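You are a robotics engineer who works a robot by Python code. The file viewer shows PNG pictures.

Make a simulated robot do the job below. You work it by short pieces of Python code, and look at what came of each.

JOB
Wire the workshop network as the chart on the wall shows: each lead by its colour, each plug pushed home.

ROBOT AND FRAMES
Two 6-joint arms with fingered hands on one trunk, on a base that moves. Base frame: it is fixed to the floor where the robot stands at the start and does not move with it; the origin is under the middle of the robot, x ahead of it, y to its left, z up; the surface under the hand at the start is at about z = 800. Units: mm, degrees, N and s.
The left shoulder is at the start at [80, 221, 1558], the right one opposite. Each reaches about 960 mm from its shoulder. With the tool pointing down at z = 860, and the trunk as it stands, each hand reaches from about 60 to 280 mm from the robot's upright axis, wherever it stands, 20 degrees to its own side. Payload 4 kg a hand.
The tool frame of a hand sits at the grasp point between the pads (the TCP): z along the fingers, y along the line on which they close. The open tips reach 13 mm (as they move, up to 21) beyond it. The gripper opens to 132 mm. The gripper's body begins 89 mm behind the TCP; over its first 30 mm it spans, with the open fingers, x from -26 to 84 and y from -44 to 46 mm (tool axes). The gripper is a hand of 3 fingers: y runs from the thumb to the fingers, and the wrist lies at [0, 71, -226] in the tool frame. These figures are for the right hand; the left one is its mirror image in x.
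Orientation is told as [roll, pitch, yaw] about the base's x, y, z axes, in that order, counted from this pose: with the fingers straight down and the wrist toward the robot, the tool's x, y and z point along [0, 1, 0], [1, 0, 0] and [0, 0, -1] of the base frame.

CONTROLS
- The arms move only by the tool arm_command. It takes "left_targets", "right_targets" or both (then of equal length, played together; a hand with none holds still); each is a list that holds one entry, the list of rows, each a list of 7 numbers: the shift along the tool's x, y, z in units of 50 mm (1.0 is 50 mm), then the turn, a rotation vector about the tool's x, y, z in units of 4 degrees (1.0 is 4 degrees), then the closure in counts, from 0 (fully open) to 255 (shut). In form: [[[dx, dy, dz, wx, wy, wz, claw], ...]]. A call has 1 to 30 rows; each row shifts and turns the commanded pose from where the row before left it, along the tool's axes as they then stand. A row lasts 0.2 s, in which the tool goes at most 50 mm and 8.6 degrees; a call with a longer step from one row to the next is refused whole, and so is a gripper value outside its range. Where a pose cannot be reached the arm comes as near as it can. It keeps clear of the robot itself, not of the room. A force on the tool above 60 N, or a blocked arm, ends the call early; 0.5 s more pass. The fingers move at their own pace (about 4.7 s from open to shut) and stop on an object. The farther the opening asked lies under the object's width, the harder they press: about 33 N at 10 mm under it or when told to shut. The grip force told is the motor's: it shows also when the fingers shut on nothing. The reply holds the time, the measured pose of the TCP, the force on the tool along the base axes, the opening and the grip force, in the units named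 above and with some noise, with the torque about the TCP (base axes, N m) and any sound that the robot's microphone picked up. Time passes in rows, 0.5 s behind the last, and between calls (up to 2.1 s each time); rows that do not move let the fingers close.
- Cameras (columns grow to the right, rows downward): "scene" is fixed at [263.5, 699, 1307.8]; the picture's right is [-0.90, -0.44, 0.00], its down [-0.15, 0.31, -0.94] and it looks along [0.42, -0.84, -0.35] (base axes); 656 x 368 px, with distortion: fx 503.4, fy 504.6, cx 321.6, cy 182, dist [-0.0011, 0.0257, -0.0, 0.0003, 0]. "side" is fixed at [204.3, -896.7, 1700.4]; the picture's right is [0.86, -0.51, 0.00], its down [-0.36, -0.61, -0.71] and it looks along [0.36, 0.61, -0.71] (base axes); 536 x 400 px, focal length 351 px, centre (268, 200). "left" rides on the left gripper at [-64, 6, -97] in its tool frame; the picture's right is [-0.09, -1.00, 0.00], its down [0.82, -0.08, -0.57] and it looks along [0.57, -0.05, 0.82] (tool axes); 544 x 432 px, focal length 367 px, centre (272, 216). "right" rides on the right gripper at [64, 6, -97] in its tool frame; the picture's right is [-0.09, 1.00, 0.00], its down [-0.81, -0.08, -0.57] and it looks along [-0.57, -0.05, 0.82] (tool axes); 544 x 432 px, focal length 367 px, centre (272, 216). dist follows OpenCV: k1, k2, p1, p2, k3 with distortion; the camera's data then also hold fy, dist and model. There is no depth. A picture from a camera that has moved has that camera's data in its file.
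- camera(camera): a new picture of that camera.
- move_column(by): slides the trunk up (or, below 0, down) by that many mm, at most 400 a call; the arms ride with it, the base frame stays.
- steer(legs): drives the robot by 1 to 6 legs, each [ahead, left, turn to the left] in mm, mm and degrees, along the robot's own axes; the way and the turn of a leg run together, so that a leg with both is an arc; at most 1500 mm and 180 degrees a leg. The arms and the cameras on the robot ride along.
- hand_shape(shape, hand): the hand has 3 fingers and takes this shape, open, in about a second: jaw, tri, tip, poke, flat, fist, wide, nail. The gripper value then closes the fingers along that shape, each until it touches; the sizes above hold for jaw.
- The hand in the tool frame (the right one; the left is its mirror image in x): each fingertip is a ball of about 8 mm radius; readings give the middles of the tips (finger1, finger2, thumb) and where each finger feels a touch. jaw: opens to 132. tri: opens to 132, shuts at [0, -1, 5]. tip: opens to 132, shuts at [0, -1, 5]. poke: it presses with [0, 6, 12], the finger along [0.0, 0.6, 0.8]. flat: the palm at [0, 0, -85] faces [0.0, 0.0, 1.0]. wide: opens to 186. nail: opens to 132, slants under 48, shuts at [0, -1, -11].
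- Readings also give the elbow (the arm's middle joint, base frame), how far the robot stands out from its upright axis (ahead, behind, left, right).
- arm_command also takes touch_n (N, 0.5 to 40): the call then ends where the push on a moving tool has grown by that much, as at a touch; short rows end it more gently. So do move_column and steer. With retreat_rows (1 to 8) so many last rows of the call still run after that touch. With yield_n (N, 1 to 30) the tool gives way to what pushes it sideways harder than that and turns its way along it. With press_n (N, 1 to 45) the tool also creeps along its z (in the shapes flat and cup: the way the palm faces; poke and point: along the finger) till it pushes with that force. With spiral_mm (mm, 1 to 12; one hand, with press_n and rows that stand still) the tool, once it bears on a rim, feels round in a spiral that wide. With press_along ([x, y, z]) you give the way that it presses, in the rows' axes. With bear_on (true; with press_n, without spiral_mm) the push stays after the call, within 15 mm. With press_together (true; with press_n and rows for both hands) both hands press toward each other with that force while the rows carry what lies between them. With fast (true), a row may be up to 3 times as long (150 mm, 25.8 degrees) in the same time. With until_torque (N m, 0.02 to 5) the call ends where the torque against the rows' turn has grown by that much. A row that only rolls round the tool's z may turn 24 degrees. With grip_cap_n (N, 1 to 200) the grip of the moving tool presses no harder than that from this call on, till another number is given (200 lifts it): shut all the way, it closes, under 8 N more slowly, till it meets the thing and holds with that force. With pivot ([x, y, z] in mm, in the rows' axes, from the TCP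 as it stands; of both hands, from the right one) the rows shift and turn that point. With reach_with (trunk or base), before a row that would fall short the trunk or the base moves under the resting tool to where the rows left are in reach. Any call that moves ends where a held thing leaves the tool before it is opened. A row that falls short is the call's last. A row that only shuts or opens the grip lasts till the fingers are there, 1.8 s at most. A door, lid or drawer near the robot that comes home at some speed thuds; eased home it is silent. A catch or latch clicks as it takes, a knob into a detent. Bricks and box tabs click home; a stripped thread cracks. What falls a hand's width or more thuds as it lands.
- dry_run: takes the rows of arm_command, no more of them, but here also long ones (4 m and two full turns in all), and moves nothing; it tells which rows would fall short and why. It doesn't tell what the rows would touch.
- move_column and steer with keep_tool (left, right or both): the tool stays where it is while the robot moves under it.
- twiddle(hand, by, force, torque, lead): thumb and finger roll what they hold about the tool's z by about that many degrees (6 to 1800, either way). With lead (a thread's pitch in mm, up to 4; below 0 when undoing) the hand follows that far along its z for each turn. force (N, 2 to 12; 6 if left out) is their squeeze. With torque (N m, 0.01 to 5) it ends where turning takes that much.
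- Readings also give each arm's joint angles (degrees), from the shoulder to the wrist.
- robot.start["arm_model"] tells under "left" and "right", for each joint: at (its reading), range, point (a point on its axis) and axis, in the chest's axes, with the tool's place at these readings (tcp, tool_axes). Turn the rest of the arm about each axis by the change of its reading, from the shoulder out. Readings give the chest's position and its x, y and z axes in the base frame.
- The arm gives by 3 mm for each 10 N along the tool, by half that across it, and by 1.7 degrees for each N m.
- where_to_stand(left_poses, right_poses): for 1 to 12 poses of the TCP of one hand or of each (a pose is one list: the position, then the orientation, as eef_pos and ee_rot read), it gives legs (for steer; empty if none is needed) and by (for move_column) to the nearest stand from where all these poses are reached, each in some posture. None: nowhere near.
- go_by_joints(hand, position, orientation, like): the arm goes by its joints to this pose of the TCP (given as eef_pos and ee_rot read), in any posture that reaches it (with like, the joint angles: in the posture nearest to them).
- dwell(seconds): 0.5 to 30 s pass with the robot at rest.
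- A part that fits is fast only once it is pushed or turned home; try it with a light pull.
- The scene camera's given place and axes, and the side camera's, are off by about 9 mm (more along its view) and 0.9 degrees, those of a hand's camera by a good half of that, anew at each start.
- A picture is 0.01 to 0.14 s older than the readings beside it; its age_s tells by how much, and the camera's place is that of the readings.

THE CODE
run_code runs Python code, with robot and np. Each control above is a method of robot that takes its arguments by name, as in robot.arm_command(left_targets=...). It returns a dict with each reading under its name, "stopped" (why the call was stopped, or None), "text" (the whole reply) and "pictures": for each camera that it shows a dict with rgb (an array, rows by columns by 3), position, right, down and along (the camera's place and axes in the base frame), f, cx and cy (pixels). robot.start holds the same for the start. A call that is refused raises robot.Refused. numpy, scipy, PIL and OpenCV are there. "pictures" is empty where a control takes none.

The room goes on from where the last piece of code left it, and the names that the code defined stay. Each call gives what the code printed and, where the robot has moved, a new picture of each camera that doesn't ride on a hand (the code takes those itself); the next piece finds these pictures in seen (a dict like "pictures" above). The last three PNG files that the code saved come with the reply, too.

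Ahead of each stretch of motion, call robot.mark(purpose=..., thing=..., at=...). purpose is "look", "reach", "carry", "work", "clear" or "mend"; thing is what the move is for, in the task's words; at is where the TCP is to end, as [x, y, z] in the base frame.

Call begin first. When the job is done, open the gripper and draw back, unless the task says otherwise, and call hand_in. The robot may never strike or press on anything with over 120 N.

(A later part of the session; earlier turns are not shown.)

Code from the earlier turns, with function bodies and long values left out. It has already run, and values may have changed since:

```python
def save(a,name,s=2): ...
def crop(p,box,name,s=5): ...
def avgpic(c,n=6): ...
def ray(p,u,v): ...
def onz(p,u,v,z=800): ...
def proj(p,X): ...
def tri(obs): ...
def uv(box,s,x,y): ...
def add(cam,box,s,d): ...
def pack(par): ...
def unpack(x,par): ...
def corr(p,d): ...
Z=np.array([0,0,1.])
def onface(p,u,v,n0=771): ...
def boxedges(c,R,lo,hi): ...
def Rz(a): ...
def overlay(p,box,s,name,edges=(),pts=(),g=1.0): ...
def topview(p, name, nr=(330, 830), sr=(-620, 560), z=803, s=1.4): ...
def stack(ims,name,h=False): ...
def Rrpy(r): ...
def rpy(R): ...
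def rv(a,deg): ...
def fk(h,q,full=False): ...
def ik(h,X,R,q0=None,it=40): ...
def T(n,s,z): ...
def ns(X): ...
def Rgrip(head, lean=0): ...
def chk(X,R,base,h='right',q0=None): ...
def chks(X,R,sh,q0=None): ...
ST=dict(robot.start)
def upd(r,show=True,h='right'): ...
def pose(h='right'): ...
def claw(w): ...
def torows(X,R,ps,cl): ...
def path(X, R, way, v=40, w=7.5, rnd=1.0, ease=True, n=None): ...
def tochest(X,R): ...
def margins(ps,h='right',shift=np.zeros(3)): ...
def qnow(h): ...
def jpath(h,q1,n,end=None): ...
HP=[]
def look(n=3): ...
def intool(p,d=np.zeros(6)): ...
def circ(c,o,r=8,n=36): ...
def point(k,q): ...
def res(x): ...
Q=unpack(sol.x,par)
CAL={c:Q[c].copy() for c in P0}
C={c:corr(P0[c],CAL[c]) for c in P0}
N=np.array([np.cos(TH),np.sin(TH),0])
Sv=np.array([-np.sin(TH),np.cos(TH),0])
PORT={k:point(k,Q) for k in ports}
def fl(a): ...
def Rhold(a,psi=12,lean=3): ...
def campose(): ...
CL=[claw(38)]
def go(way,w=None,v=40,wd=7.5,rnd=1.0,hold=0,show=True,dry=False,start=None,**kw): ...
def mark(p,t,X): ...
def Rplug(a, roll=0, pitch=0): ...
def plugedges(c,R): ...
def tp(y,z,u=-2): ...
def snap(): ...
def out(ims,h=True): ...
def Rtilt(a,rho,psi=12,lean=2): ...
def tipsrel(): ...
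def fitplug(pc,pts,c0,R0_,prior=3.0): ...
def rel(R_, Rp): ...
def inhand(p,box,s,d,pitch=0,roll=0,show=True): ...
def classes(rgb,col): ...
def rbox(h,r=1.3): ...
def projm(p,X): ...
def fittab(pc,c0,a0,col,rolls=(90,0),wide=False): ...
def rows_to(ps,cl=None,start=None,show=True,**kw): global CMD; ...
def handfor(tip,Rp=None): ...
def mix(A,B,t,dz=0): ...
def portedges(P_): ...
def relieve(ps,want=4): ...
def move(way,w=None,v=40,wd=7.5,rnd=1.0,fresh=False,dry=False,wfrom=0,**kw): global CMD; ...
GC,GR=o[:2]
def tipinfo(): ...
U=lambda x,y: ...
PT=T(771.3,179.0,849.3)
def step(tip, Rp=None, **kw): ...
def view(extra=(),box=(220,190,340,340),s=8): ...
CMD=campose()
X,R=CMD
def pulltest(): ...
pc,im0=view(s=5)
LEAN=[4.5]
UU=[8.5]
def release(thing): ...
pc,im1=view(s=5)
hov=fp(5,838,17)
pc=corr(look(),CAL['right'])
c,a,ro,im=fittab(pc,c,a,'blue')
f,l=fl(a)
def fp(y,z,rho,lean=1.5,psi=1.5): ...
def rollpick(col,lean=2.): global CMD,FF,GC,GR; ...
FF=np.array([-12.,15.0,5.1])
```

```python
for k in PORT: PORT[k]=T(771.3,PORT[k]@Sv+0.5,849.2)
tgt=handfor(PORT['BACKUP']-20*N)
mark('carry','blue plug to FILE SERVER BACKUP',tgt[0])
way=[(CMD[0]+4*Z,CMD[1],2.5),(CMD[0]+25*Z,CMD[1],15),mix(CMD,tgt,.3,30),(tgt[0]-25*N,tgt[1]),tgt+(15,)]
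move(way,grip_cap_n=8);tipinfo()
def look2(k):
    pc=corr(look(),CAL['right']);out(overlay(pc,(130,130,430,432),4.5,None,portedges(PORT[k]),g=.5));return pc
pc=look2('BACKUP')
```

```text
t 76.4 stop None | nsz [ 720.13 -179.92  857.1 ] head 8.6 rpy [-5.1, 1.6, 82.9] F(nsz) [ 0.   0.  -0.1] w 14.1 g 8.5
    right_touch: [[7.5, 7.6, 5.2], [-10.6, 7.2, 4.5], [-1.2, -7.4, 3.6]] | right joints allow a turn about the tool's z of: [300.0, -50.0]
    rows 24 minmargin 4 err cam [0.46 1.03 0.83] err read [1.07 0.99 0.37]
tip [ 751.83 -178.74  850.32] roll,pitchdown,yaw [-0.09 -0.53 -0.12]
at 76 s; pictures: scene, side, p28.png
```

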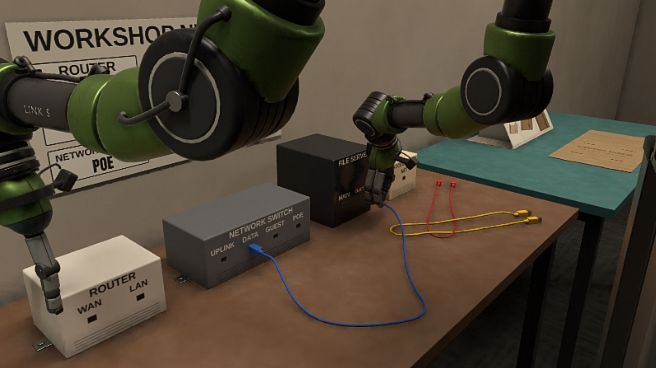

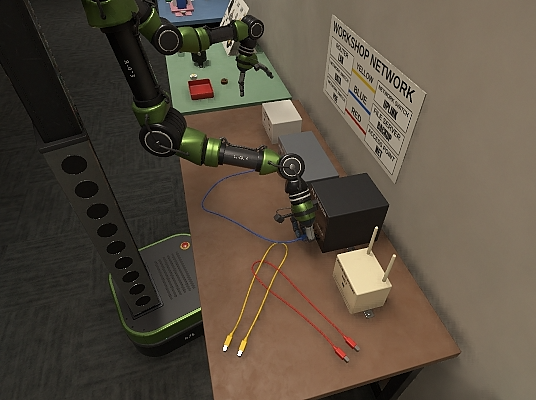

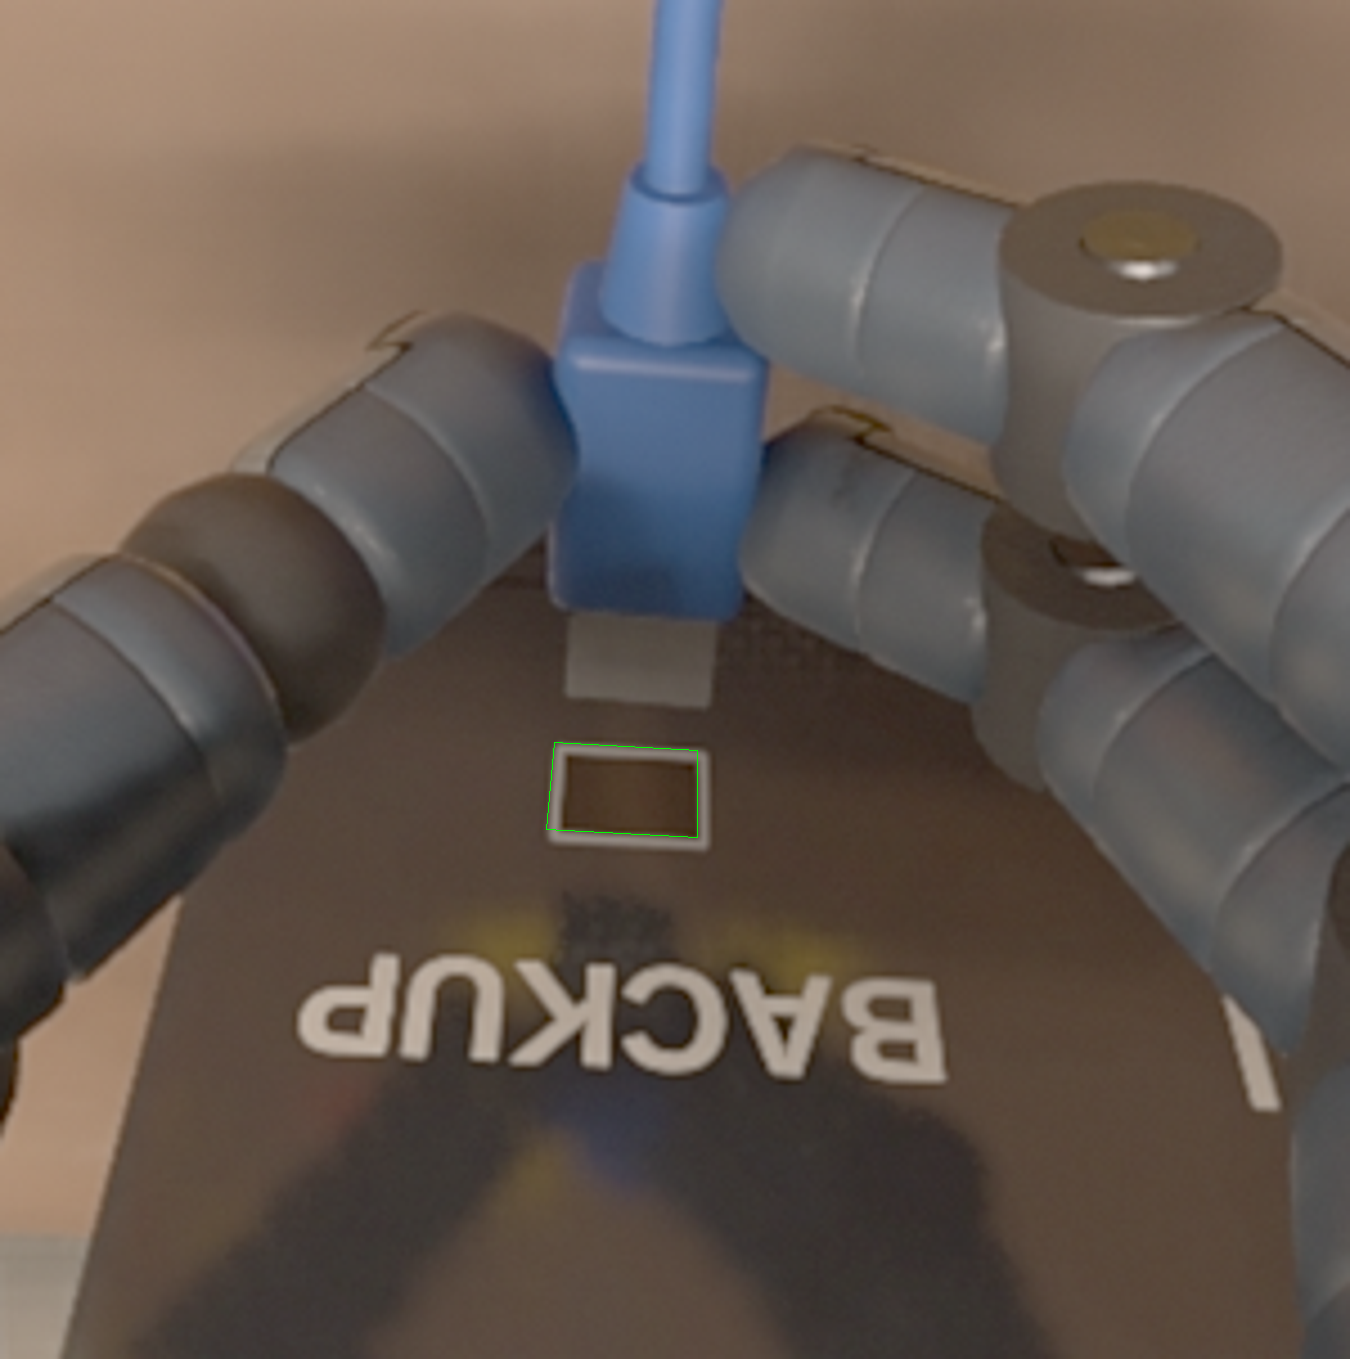

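```python
def align(k,col,d,port):
    global GC,GR,PT
    o=inhand(HP[-1],(130,130),4.5,d,show=False);GC,GR=o[:2];tipinfo()
    s_,z_=onface(corr(HP[-1],CAL['right']),*uv((130,130),4.5,*port),771.3);PT=T(771.3,s_,z_-.5);print('port',s_,z_)
    for t in list(ST['right_touch']): print(GR.T@(np.array(t,float)-GC) if np.ndim(t) else t)
    mark('work',col+' plug into '+k,handfor(PT+13*N)[0])
    step(PT-3*N,v=8,rnd=.5);tipinfo()
    pc,im=view();out([o[2],im])
align('FILE SERVER BACKUP','blue',dict(rl=(578,362),rr=(747,373),fl=(556,604),fr=(735,616),nl=(565,696),nr=(711,707),boot=(681,180)),(629,796))
```

```text
centre [-5.71 -0.13  8.13] tip [-31.91  -3.92   9.37] lean 2.7 sideroll -2.8 psi 8.4 e 0.63
tip [ 752.4  -179.21  851.29] roll,pitchdown,yaw [ 1.73 -2.8   0.24]
port -179.18443983323726 849.9817516698513
[-14.31   5.86   1.98]
[3.61 8.13 3.41]
[-3.63 -7.62  4.74]
t 77.5 stop None | nsz [ 736.99 -180.09  855.6 ] head 8.7 rpy [-2.0, 3.1, 83.0] F(nsz) [ 0.86 -0.49  0.5 ] w 12.8 g 7.4
    right_touch: [[8.0, 8.3, 6.4], [-10.6, 7.4, 4.9], [-0.7, -8.3, 3.2]] | right joints allow a turn about the tool's z of: [290.0, -50.0]
    rows 3 minmargin 52 err cam [ 0.2   1.43 -0.56] err read [ 1.7   0.42 -0.93]
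tip [ 768.   -178.64  847.95] roll,pitchdown,yaw [-0.    0.25  0.26]
at 78 s; pictures: scene, side, p29.png
```

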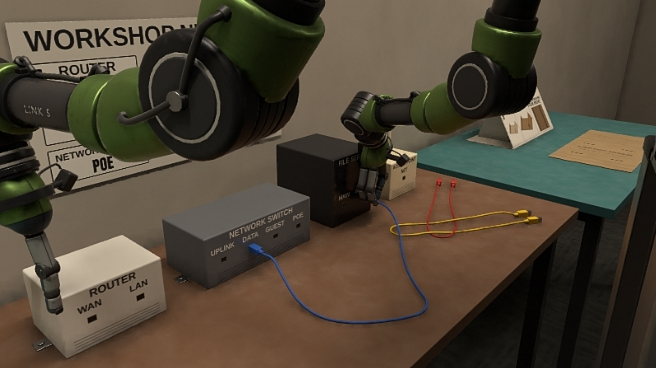

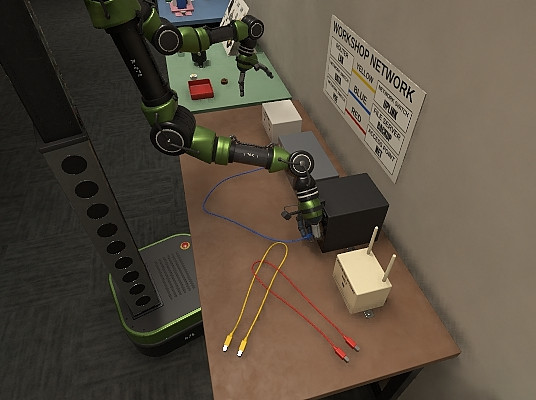

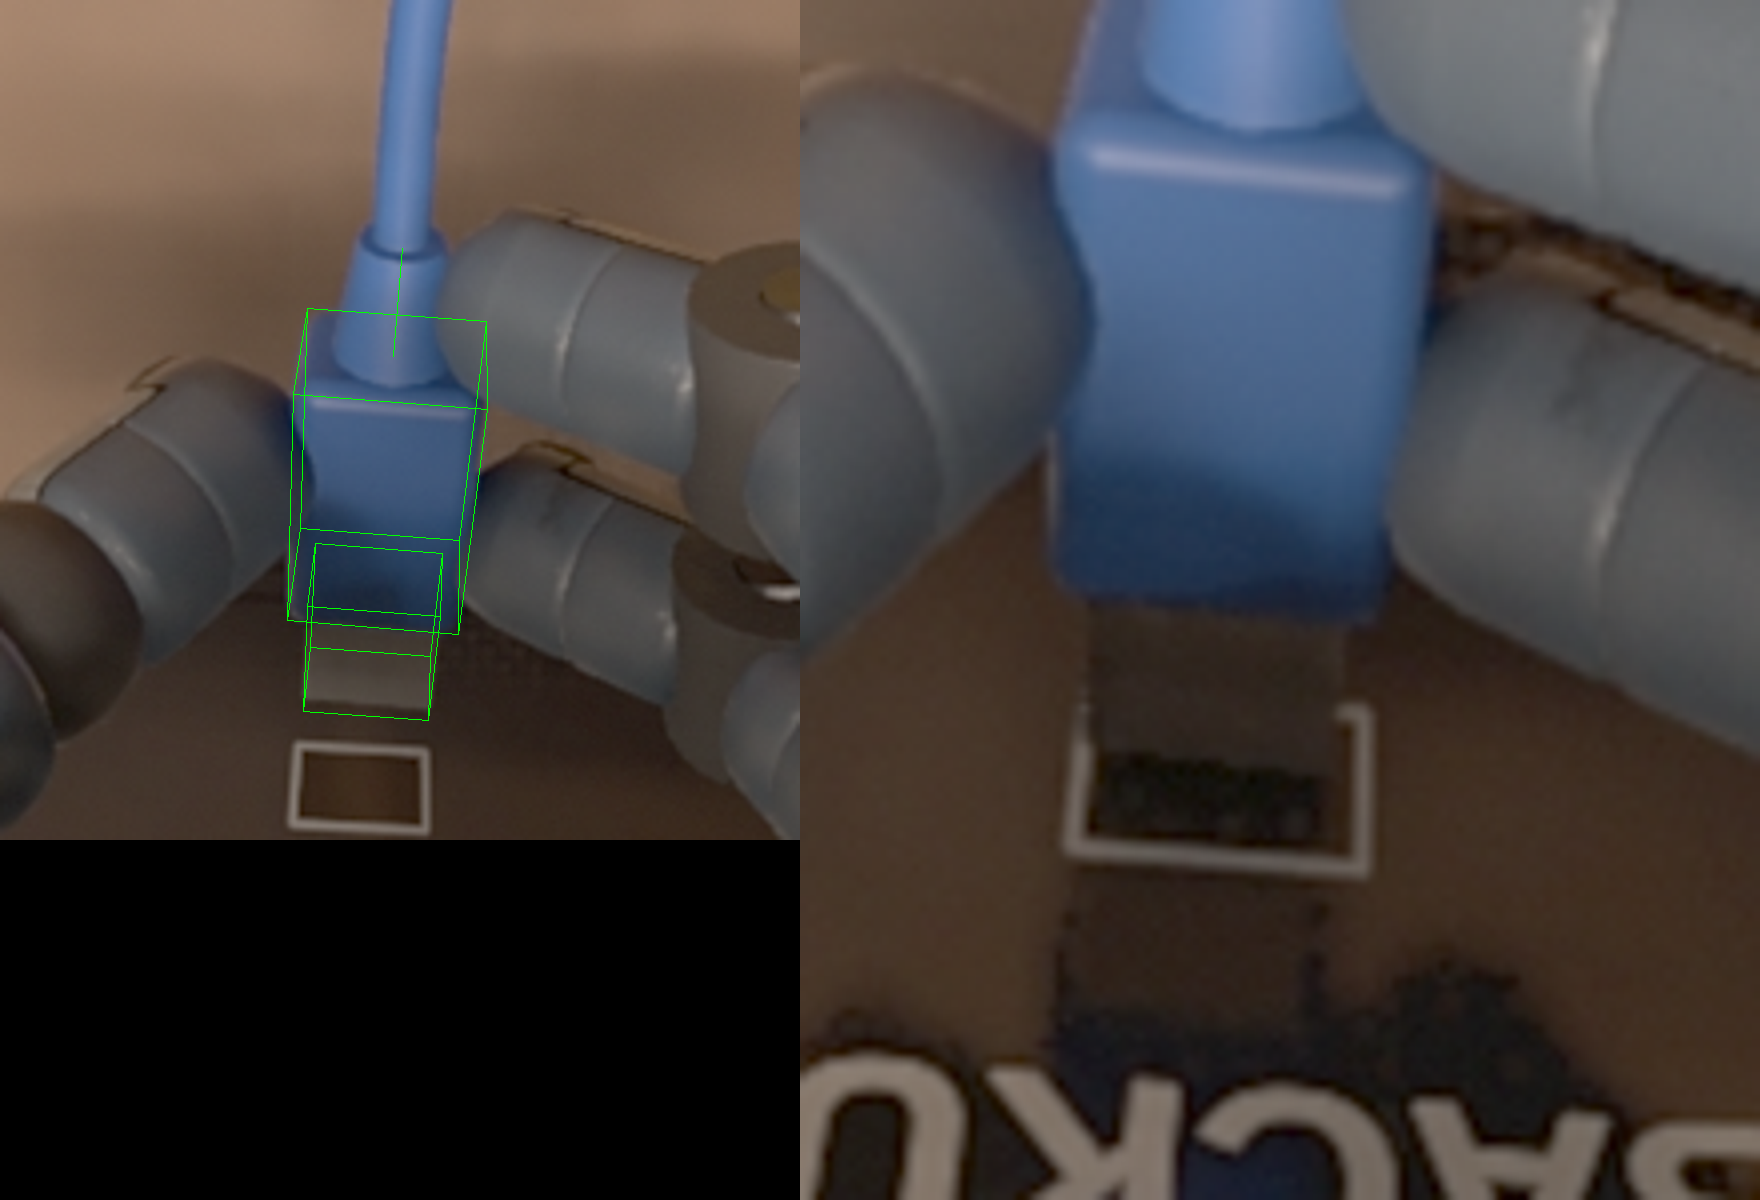

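```python
def about(P_,pt,axis,deg):
    M=rv(axis,deg);W=P_[0]+P_[1]@pt;return (W+M@(P_[0]-W),M@P_[1])
TIP=GC+GR[:,0]*26.5
X,R=about(CMD,TIP,-Sv,1.5);X=X+0.6*Sv+1.4*Z
r=rows_to([(X+k*N,R) for k in (1,3.5,6,8.5,10.5)],touch_n=5);tipinfo();print(ST['right_wrist_torque'])
pc,im=view(s=6)
if not r['stopped']:
    r=rows_to([about(CMD,GC-4*GR[:,0],-Sv,k) for k in (1.5,3,4.5)],grip_cap_n=4);tipinfo();print(ST['right_wrist_torque'])
pc,im2=view(s=6);out([im,im2,overlay(avgpic('side',4),(265,160,345,260),9,None,g=.6)])
```

```text
t 79.3 stop stopped in row 5 (right hand): the force on the tool changed by as much as was asked; the commanded pose now lies on the row's line, as far along as the tool got | nsz [ 744.63 -179.93  859.1 ] head 8.7 rpy [-3.2, 3.4, 82.9] F(nsz) [-0.8  -0.12 -0.6 ] w 13.1 g 6.3
    right_touch: [[8.9, 7.7, 5.5], [-10.3, 6.0, 5.0], [-1.1, -6.6, 3.1]] | right joints allow a turn about the tool's z of: [290.0, -50.0] | stopped in row 5 (right hand): the force on the tool changed by as much as was asked; the commanded pose now lies on the row's line, as far along as the tool got
tip [ 777.13 -178.67  850.22] roll,pitchdown,yaw [-0.16 -1.02  0.24]
[0.02, -0.01, 0.01]
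at 79 s; pictures: scene, side
```

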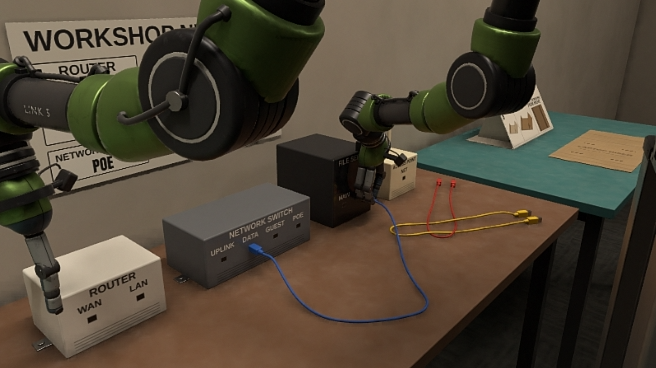

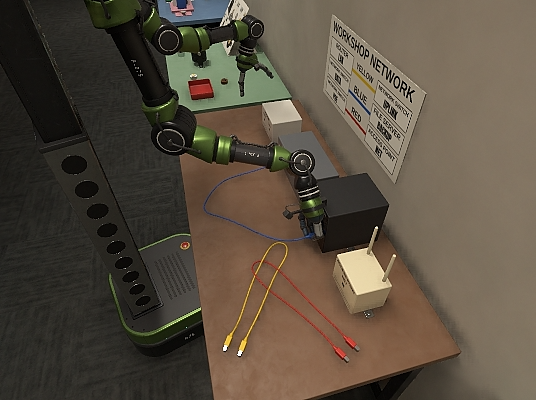

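View /workdir/runs/start0/p30.png

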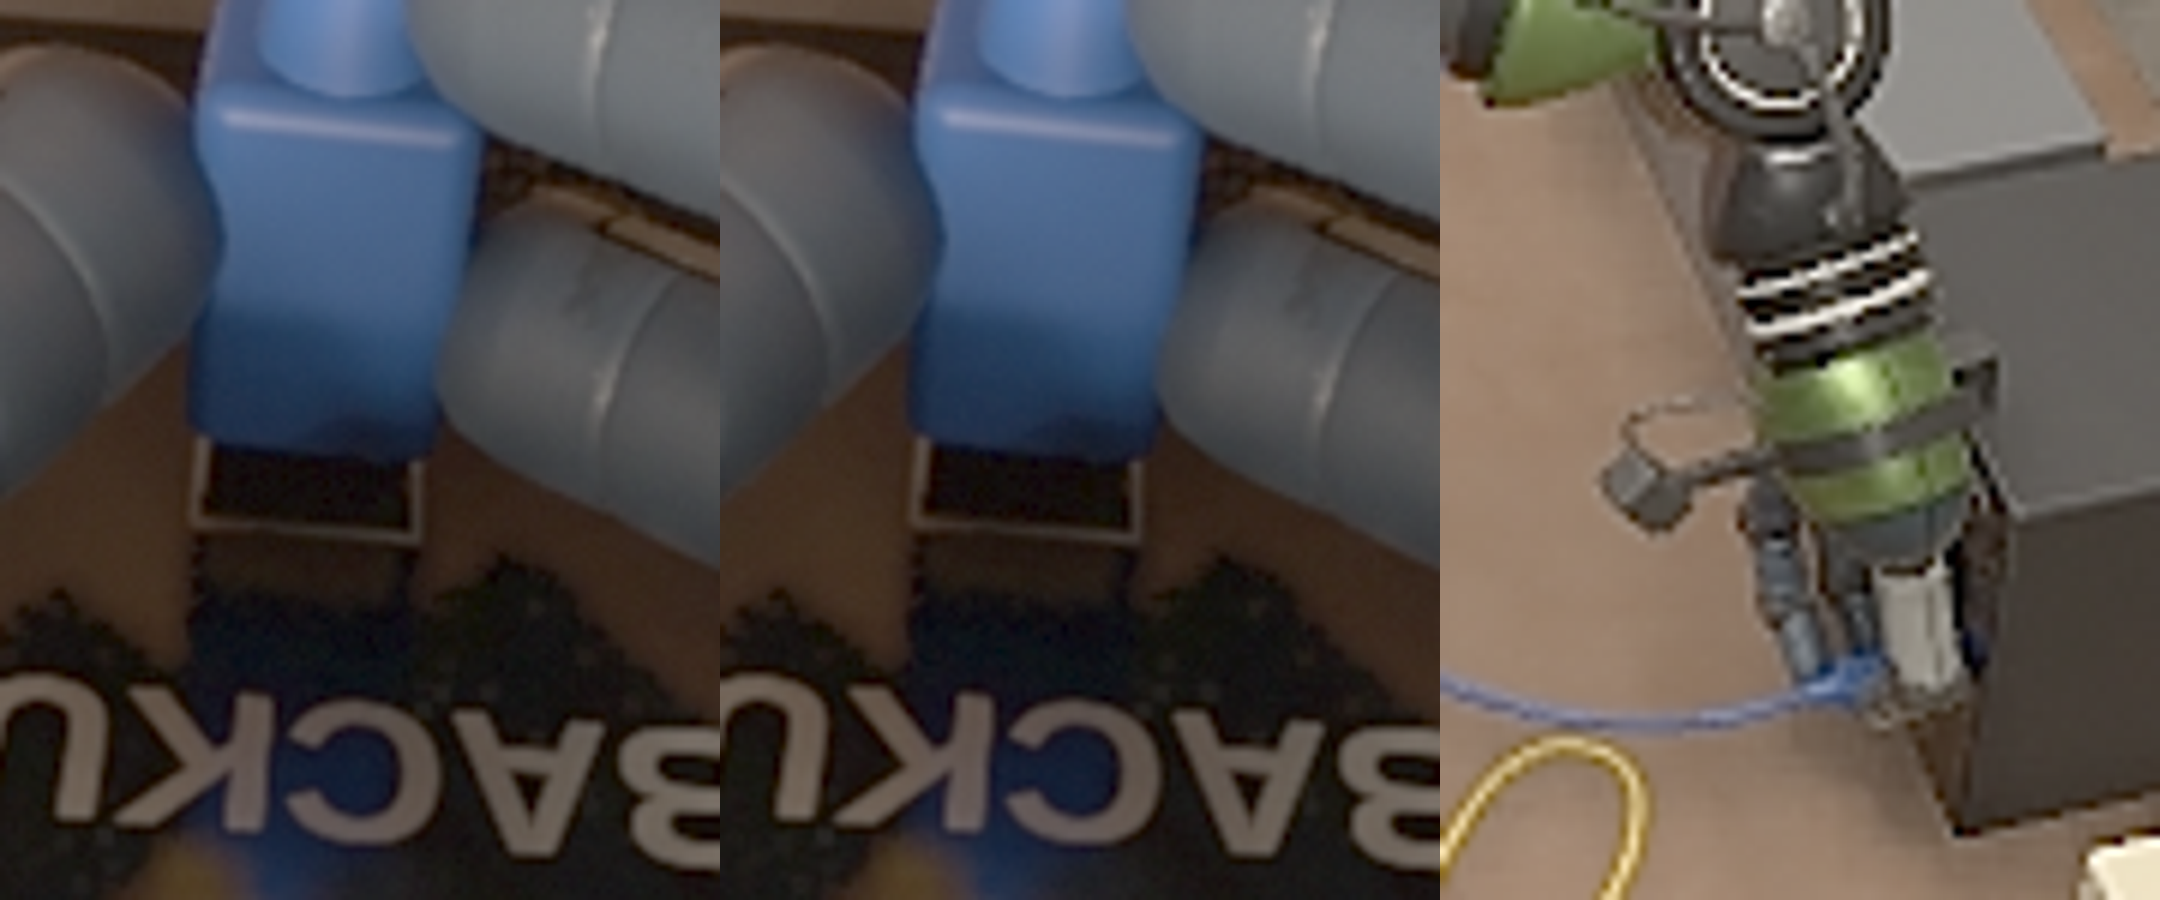

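```python
CMD=campose()
ps=[about(CMD,GC-3*GR[:,0],-Sv,k) for k in (2,4,6)];ps=[(x+N*.5*(i+1),r) for i,(x,r) in enumerate(ps)]
r=rows_to(ps,grip_cap_n=4);tipinfo();print(ns(np.array(ST['right_wrist_torque'])))
pc,im=view(s=6)
def pushhome(d=14):
    X,R=CMD;CL[0]=claw(2)
    r=rows_to([(X+.5*N,R)]+[(X+k*d/6*N,R) for k in range(1,7)],grip_cap_n=28);tipinfo();print('torque nsz',ns(np.array(ST['right_wrist_torque'])));return r
if np.linalg.norm(ST['right_contact_force'])<9: r=pushhome()
pc,im2=view(s=6);out([im,im2])
```

```text
t 80.5 stop None | nsz [ 743.38 -178.41  856.7 ] head 8.8 rpy [-9.0, 4.1, 82.6] F(nsz) [-1.18  0.5  -1.4 ] w 14.2 g 2.9
    right_touch: [[7.7, 8.9, 4.9], [-10.4, 6.9, 4.4], [-0.8, -7.4, 3.2]] | right joints allow a turn about the tool's z of: [300.0, -50.0]
tip [ 777.5  -177.86  853.19] roll,pitchdown,yaw [ 0.04 -7.09  0.29]
[-0.03  0.   -0.01]
t 82.5 stop None | nsz [ 747.09 -180.18  855.6 ] head 8.6 rpy [-8.4, 3.8, 82.5] F(nsz) [-19.18  -1.2    3.6 ] w 13.1 g 28.1
    right_touch: [[8.5, 9.4, 5.0], [-11.0, 6.9, 4.4], [-1.6, -6.0, 2.3]] | right joints allow a turn about the tool's z of: [290.0, -50.0]
tip [ 781.48 -178.51  851.97] roll,pitchdown,yaw [ 0.23 -6.16  0.23]
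torque nsz [0.11 0.13 0.06]
at 83 s; pictures: scene, side, p31.png
```

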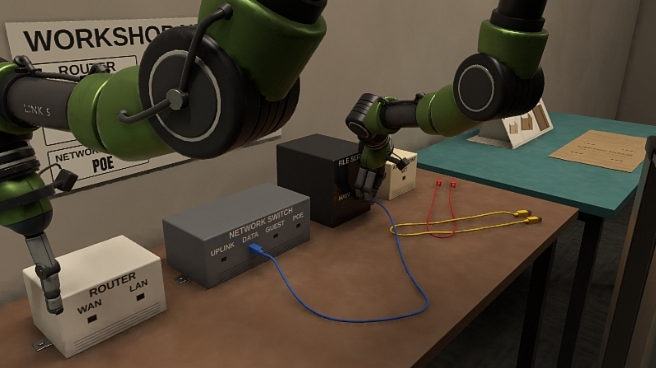

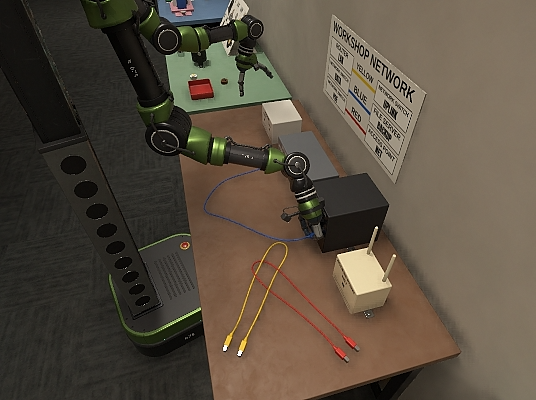

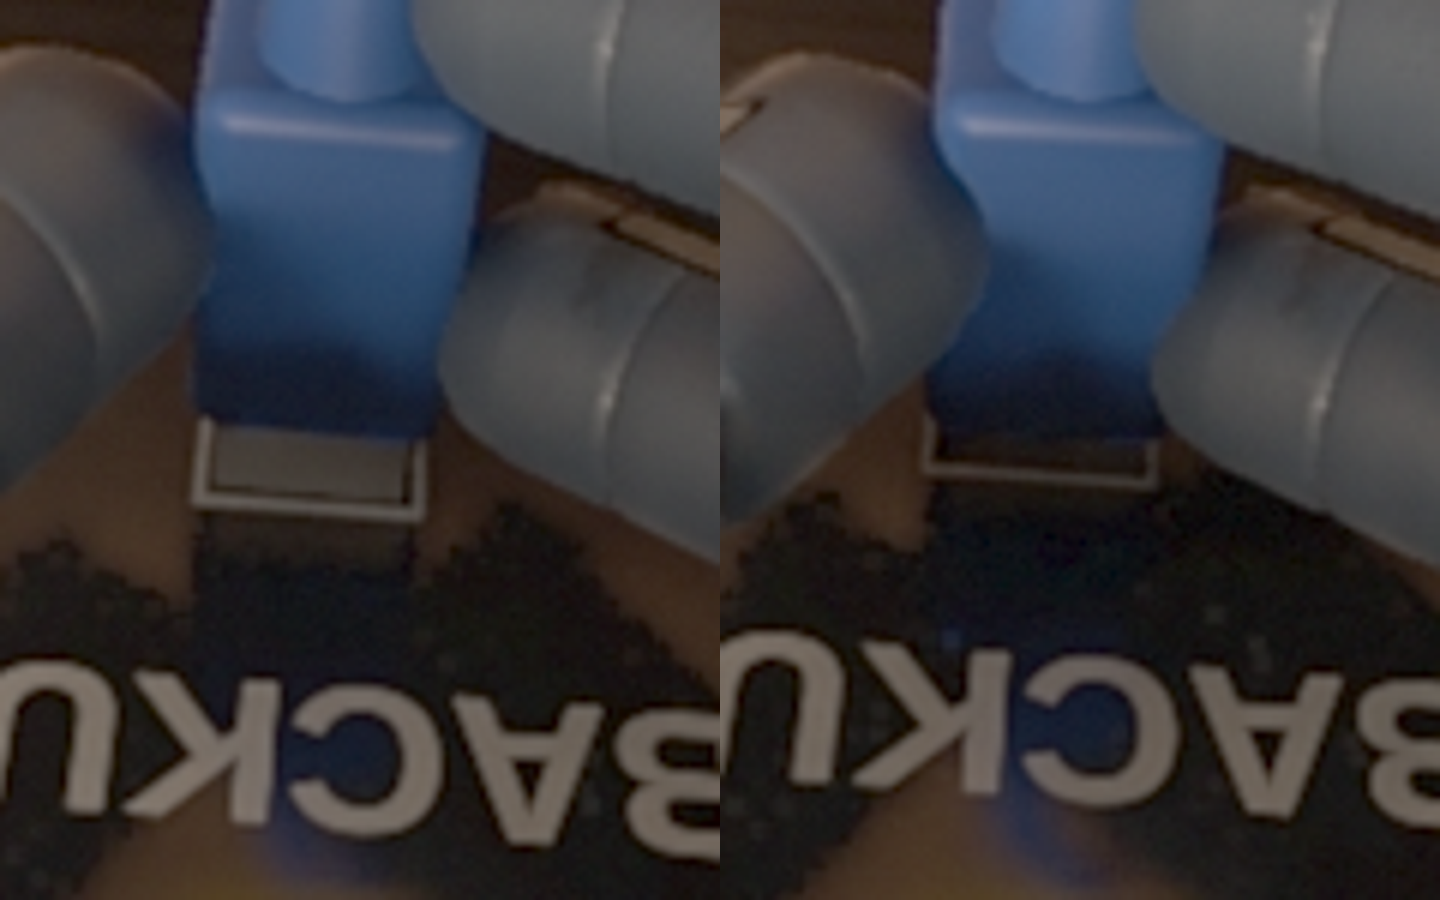

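```python
X,R=CMD
r=rows_to([(X+k*N+k*.15*Z,R) for k in (1.7,3.4,5)]);tipinfo();print('torque nsz',ns(np.array(ST['right_wrist_torque'])))
pc,im=view(s=6);out([im])
```

```text
t 83.7 stop None | nsz [ 752.77 -179.33  856.6 ] head 8.5 rpy [-8.2, 3.8, 82.4] F(nsz) [-20.95  -3.04   0.5 ] w 13.5 g 27.7
    right_touch: [[9.5, 8.8, 5.1], [-11.2, 7.7, 3.9], [-0.5, -5.6, 1.9]] | right joints allow a turn about the tool's z of: [300.0, -50.0] | heard: snap
tip [ 784.99 -178.21  852.79] roll,pitchdown,yaw [ 0.1  -6.01  0.13]
torque nsz [0.02 0.16 0.06]
at 84 s; pictures: scene, side, p32.png
```

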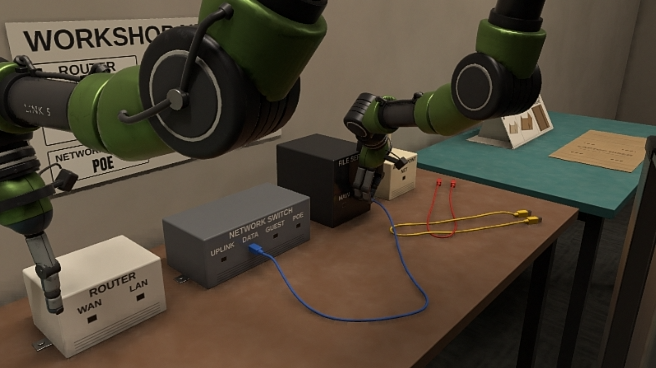

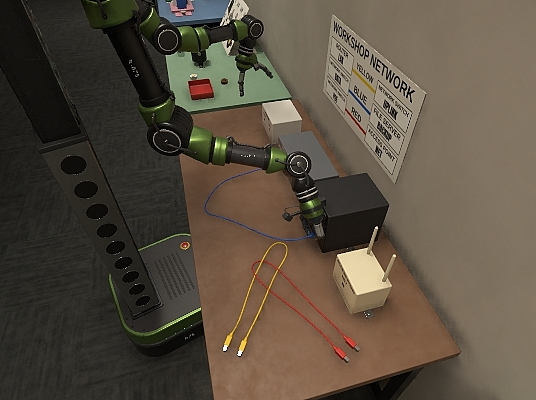

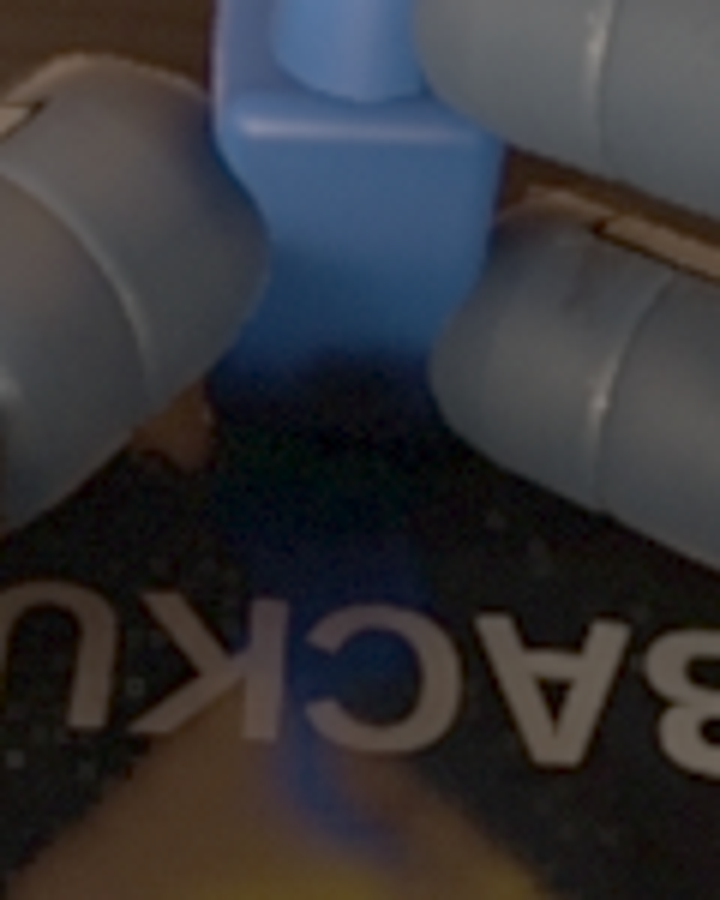

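```python
def pulltest():
    X,R=CMD;F=np.array(ST['right_contact_force'])@N;d=(5.5-F)*0.47
    rows_to([(X-d*k*N,R) for k in (.3,.6,.85,1)])
pulltest()
pc,im=view(s=5)
release('blue plug in BACKUP')
pc,im2=view(s=5)
print('antenna',ns(onz(C['side'],778/4+189.5,800/4+79.5,902)),[ns(onz(C['side'],818/4+189.5,703/4+79.5,z)) for z in (1000,1020)])
def pp(n,s,hd,rho=3.5,z=815): return (T(n,s,z),Rtilt(hd,rho,2,1.5))
poses={'y1':pp(468,-439,-123,5),'y1put':pp(692,-455,-67,5),'r2':pp(707,-517,-67),'POE':(T(754,47,856),Rtilt(0,-4,5,2)),'r1':pp(735,-502,-67,6),'r1put':pp(560,-400,-90,5),'LAN':(T(754,416,856),Rtilt(0,-4,5,2)),'NET':(T(754,-363,856),Rtilt(0,-4,5,2)),'y2':pp(460,-350,-110),'UP':(T(754,246,856),Rtilt(0,-4,5,2))}
print(list(poses))
for z in (1558,1535,1510):
  for n,s in ((335,-230),(365,-190),(365,-240),(365,80),(365,130),(390,110)):
        print(z,n,s,[int(chks(*p,(n,s,z))[1]) for p in poses.values()])
out([im,im2]);out([topview(corr(avgpic('scene',4),CAL['scene']),None),topview(corr(avgpic('side',4),CAL['side']),None)],False)
```

```text
t 84.6 stop None | nsz [ 752.04 -179.32  857.6 ] head 8.9 rpy [-8.9, 4.0, 82.7] F(nsz) [-2.84 -1.73 -2.6 ] w 13.0 g 27.9
    right_touch: [[9.7, 7.6, 4.8], [-10.7, 7.1, 3.4], [-0.6, -6.3, 1.5]] | right joints allow a turn about the tool's z of: [300.0, -50.0]
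antenna [ 857.69 -406.41  902.  ] [array([ 862.15, -401.57, 1000.  ]), array([ 850.07, -413.32, 1020.  ])]
['y1', 'y1put', 'r2', 'POE', 'r1', 'r1put', 'LAN', 'NET', 'y2', 'UP']
1558 335 -230 [9, 24, 12, -99, 5, 12, -99, 43, 9, -99]
1558 365 -190 [11, 26, 14, 18, 9, 15, -99, 47, 12, -99]
1558 365 -240 [11, 22, 27, 8, 24, 13, -99, 42, 11, -99]
1558 365 80 [-99, -99, -99, 32, -99, -99, -99, 17, 20, 18]
1558 365 130 [-99, -99, -99, 38, -99, -99, 9, -99, -99, 20]
1558 390 110 [-99, -99, -99, 35, -99, -99, 11, 14, 15, 17]
1535 335 -230 [5, 19, 25, 13, 21, 8, -99, 40, 5, -99]
1535 365 -190 [8, 22, 26, 14, 23, 12, -99, 44, 9, -99]
1535 365 -240 [7, 18, 23, 16, 24, 9, -99, 39, 7, -99]
1535 365 80 [-99, -99, -99, 29, -99, -99, -99, 27, 20, 15]
1535 365 130 [-99, -99, -99, 35, -99, -99, 16, 3, 14, 17]
1535 390 110 [-99, -99, -99, 32, -99, -99, 13, 25, 16, 14]
1510 335 -230 [1, 15, 20, 14, 22, 4, -99, 37, 1, -99]
1510 365 -190 [4, 18, 23, 9, 24, 8, -99, 41, 5, -99]
1510 365 -240 [3, 14, 18, 10, 19, 5, -99, 36, 4, -99]
1510 365 80 [-99, -99, -99, 26, -99, 18, 12, 35, 16, 11]
1510 365 130 [-99, -99, -99, 32, -99, -99, 10, 20, 18, 13]
1510 390 110 [-99, -99, -99, 29, -99, 4, 8, 34, 16, 10]
at 86 s; pictures: scene, side, p33.png, p34.png
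```

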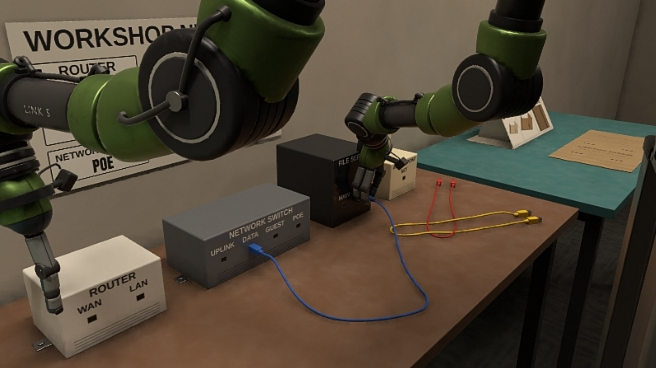

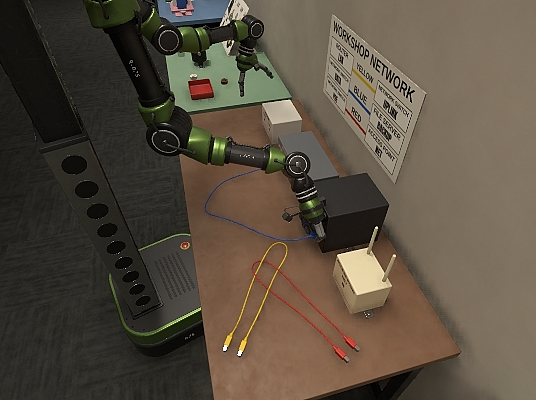

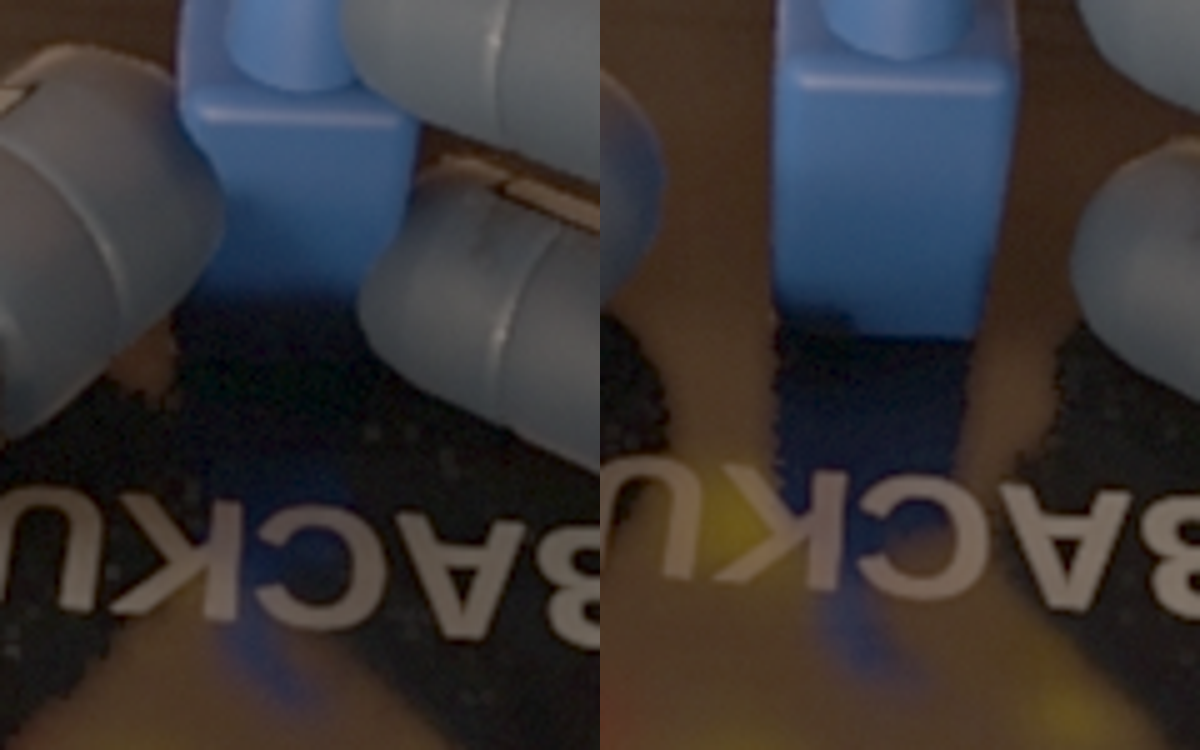

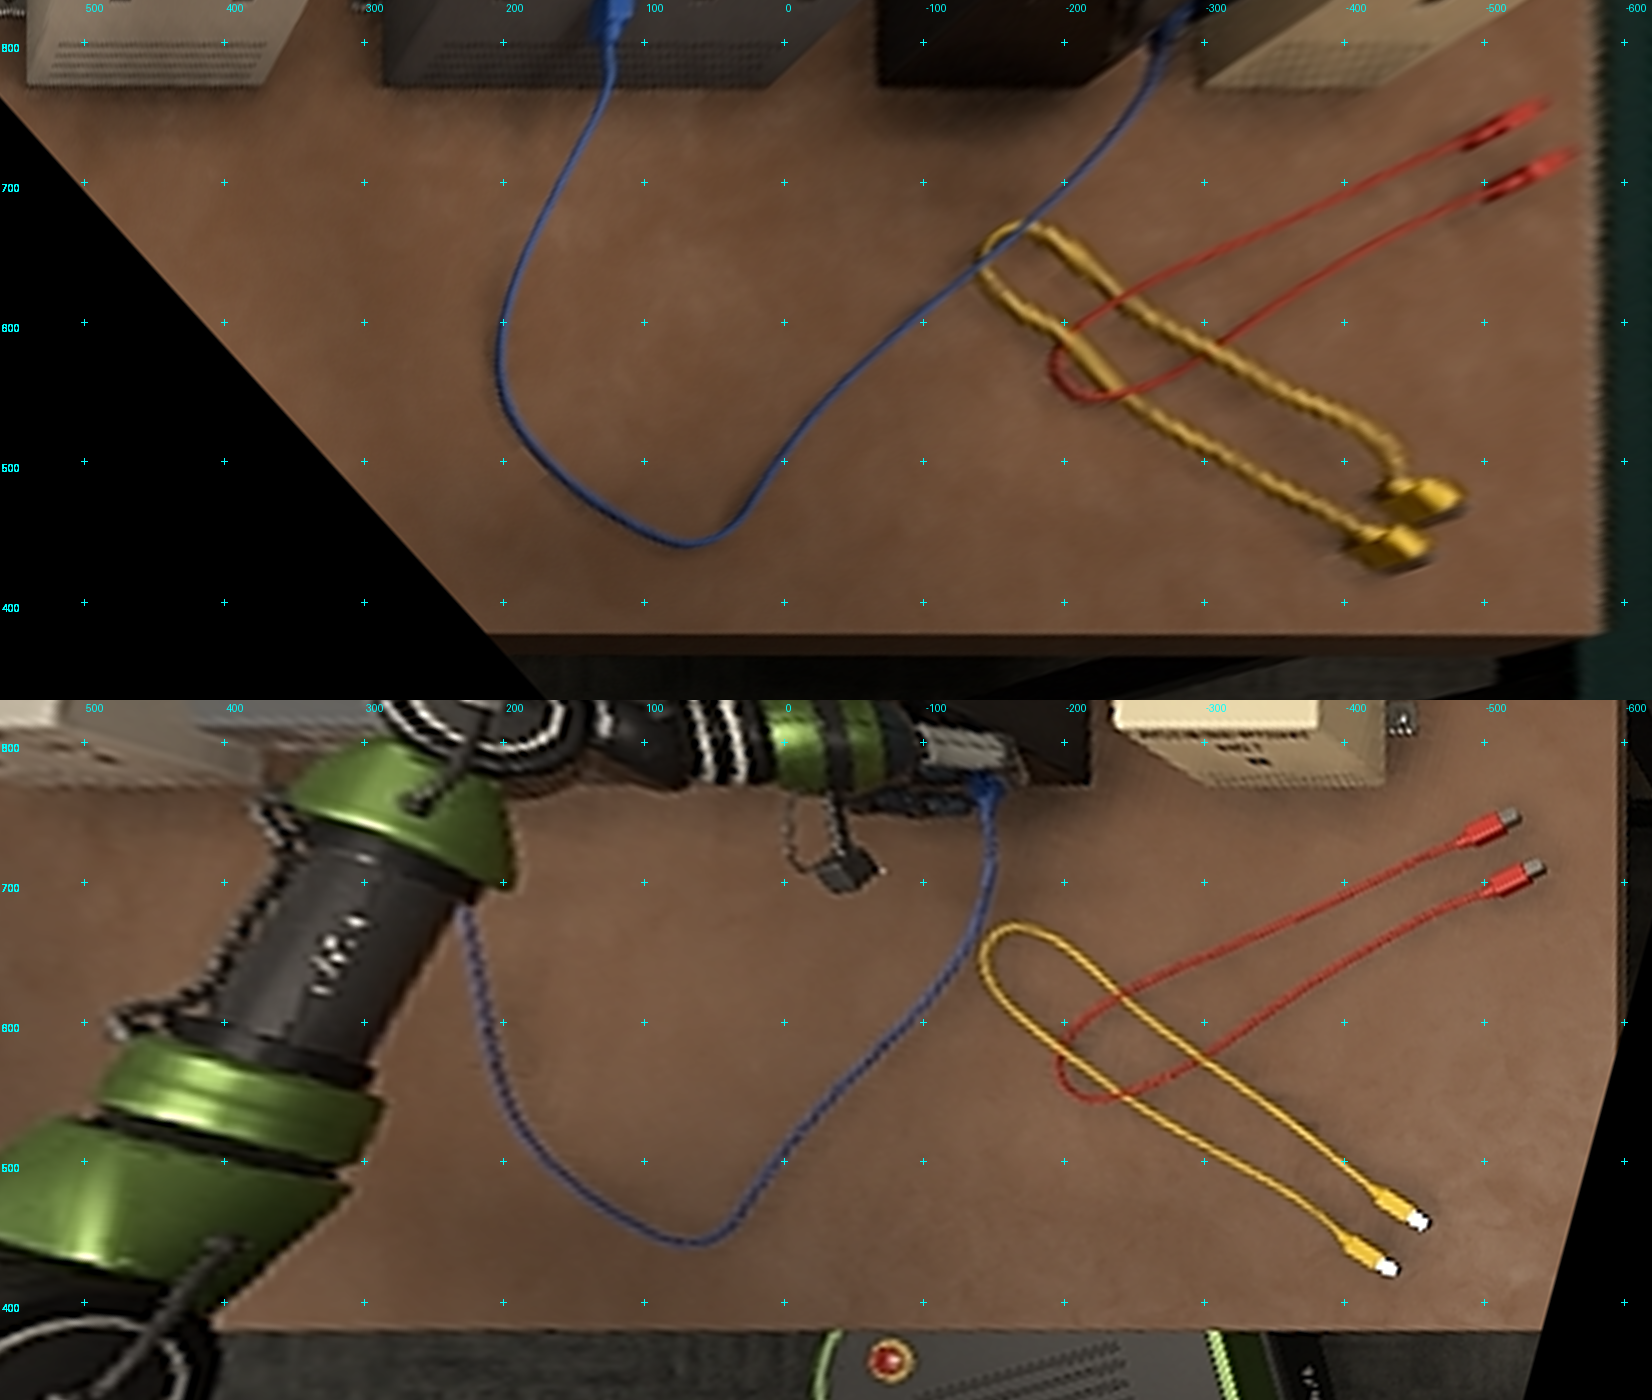

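```python
def shoulder(): return np.array(ST['chest position'])+np.array(ST['chest axes']).T@np.array([74.5,-219.6,0])
print(ns(shoulder()))
shift=T(368,-215,0)-shoulder()*[1,1,0]
c=np.array([*Q['y1'],0]);a=-123;f,l=fl(a)
MID=np.array([0,-.4,4.5])
def sp(z,c_=None,a_=None,rho=4):
    c_=c if c_ is None else c_;a_=a if a_ is None else a_
    R=Rtilt(a_,rho,0,0);return (c_-1*fl(a_)[0]+z*Z-R@MID,R)
hov=sp(860)
mark('reach','yellow lead, upper plug (to unweave it from the red)',hov[0])
move([(CMD[0]-18*N+28*Z,CMD[1],20),(hov[0]-shift,hov[1])],w=20,wfrom=5,fresh=True,grip_cap_n=6)
def drive(d):
    global CMD
    hd=ST['robot x, y, heading'][2];d=Rz(-hd)@d
    r=upd(robot.steer(legs=[[float(d[0]),float(d[1]),0]]));CMD=campose();print('shoulder',ns(shoulder()),'left',ns(pose('left')[0]));return r
drive(hov[0]-campose()[0])
pc=corr(look(),CAL['right']);c,a,ro,im=fittab(pc,c,a,'yellow',wide=True);f,l=fl(a);out([im,overlay(pc,(0,0,544,432),2,None,g=.7)])
```

```text
[ 332.64    8.19 1558.2 ]
t 90.5 stop None | nsz [ 433.06 -213.38  864.5 ] head -123.1 rpy [0.2, -4.3, -48.7] F(nsz) [-0.47  0.18  0.7 ] w 20.0 g 0.0
    right joints allow a turn about the tool's z of: [10.0, -130.0]
    rows 22 minmargin 2 err cam [-2.77  0.94 -1.59] err read [-0.86  2.   -0.02]
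t 93.1 stop None | nsz [ 470.78 -435.31  864.7 ] head -123.1 rpy [0.1, -4.3, -48.7] F(nsz) [ 0.08 -0.29  1.1 ] w 20.0 g 0.1
shoulder [ 370.62 -215.01 1559.65] left [792.26 363.14 973.5 ]
roll 90 score -1940
roll 0 score -1857
plug [ 470.77 -440.1     0.  ] head -123.8 roll 90
at 93 s; pictures: scene, side, p35.png
```

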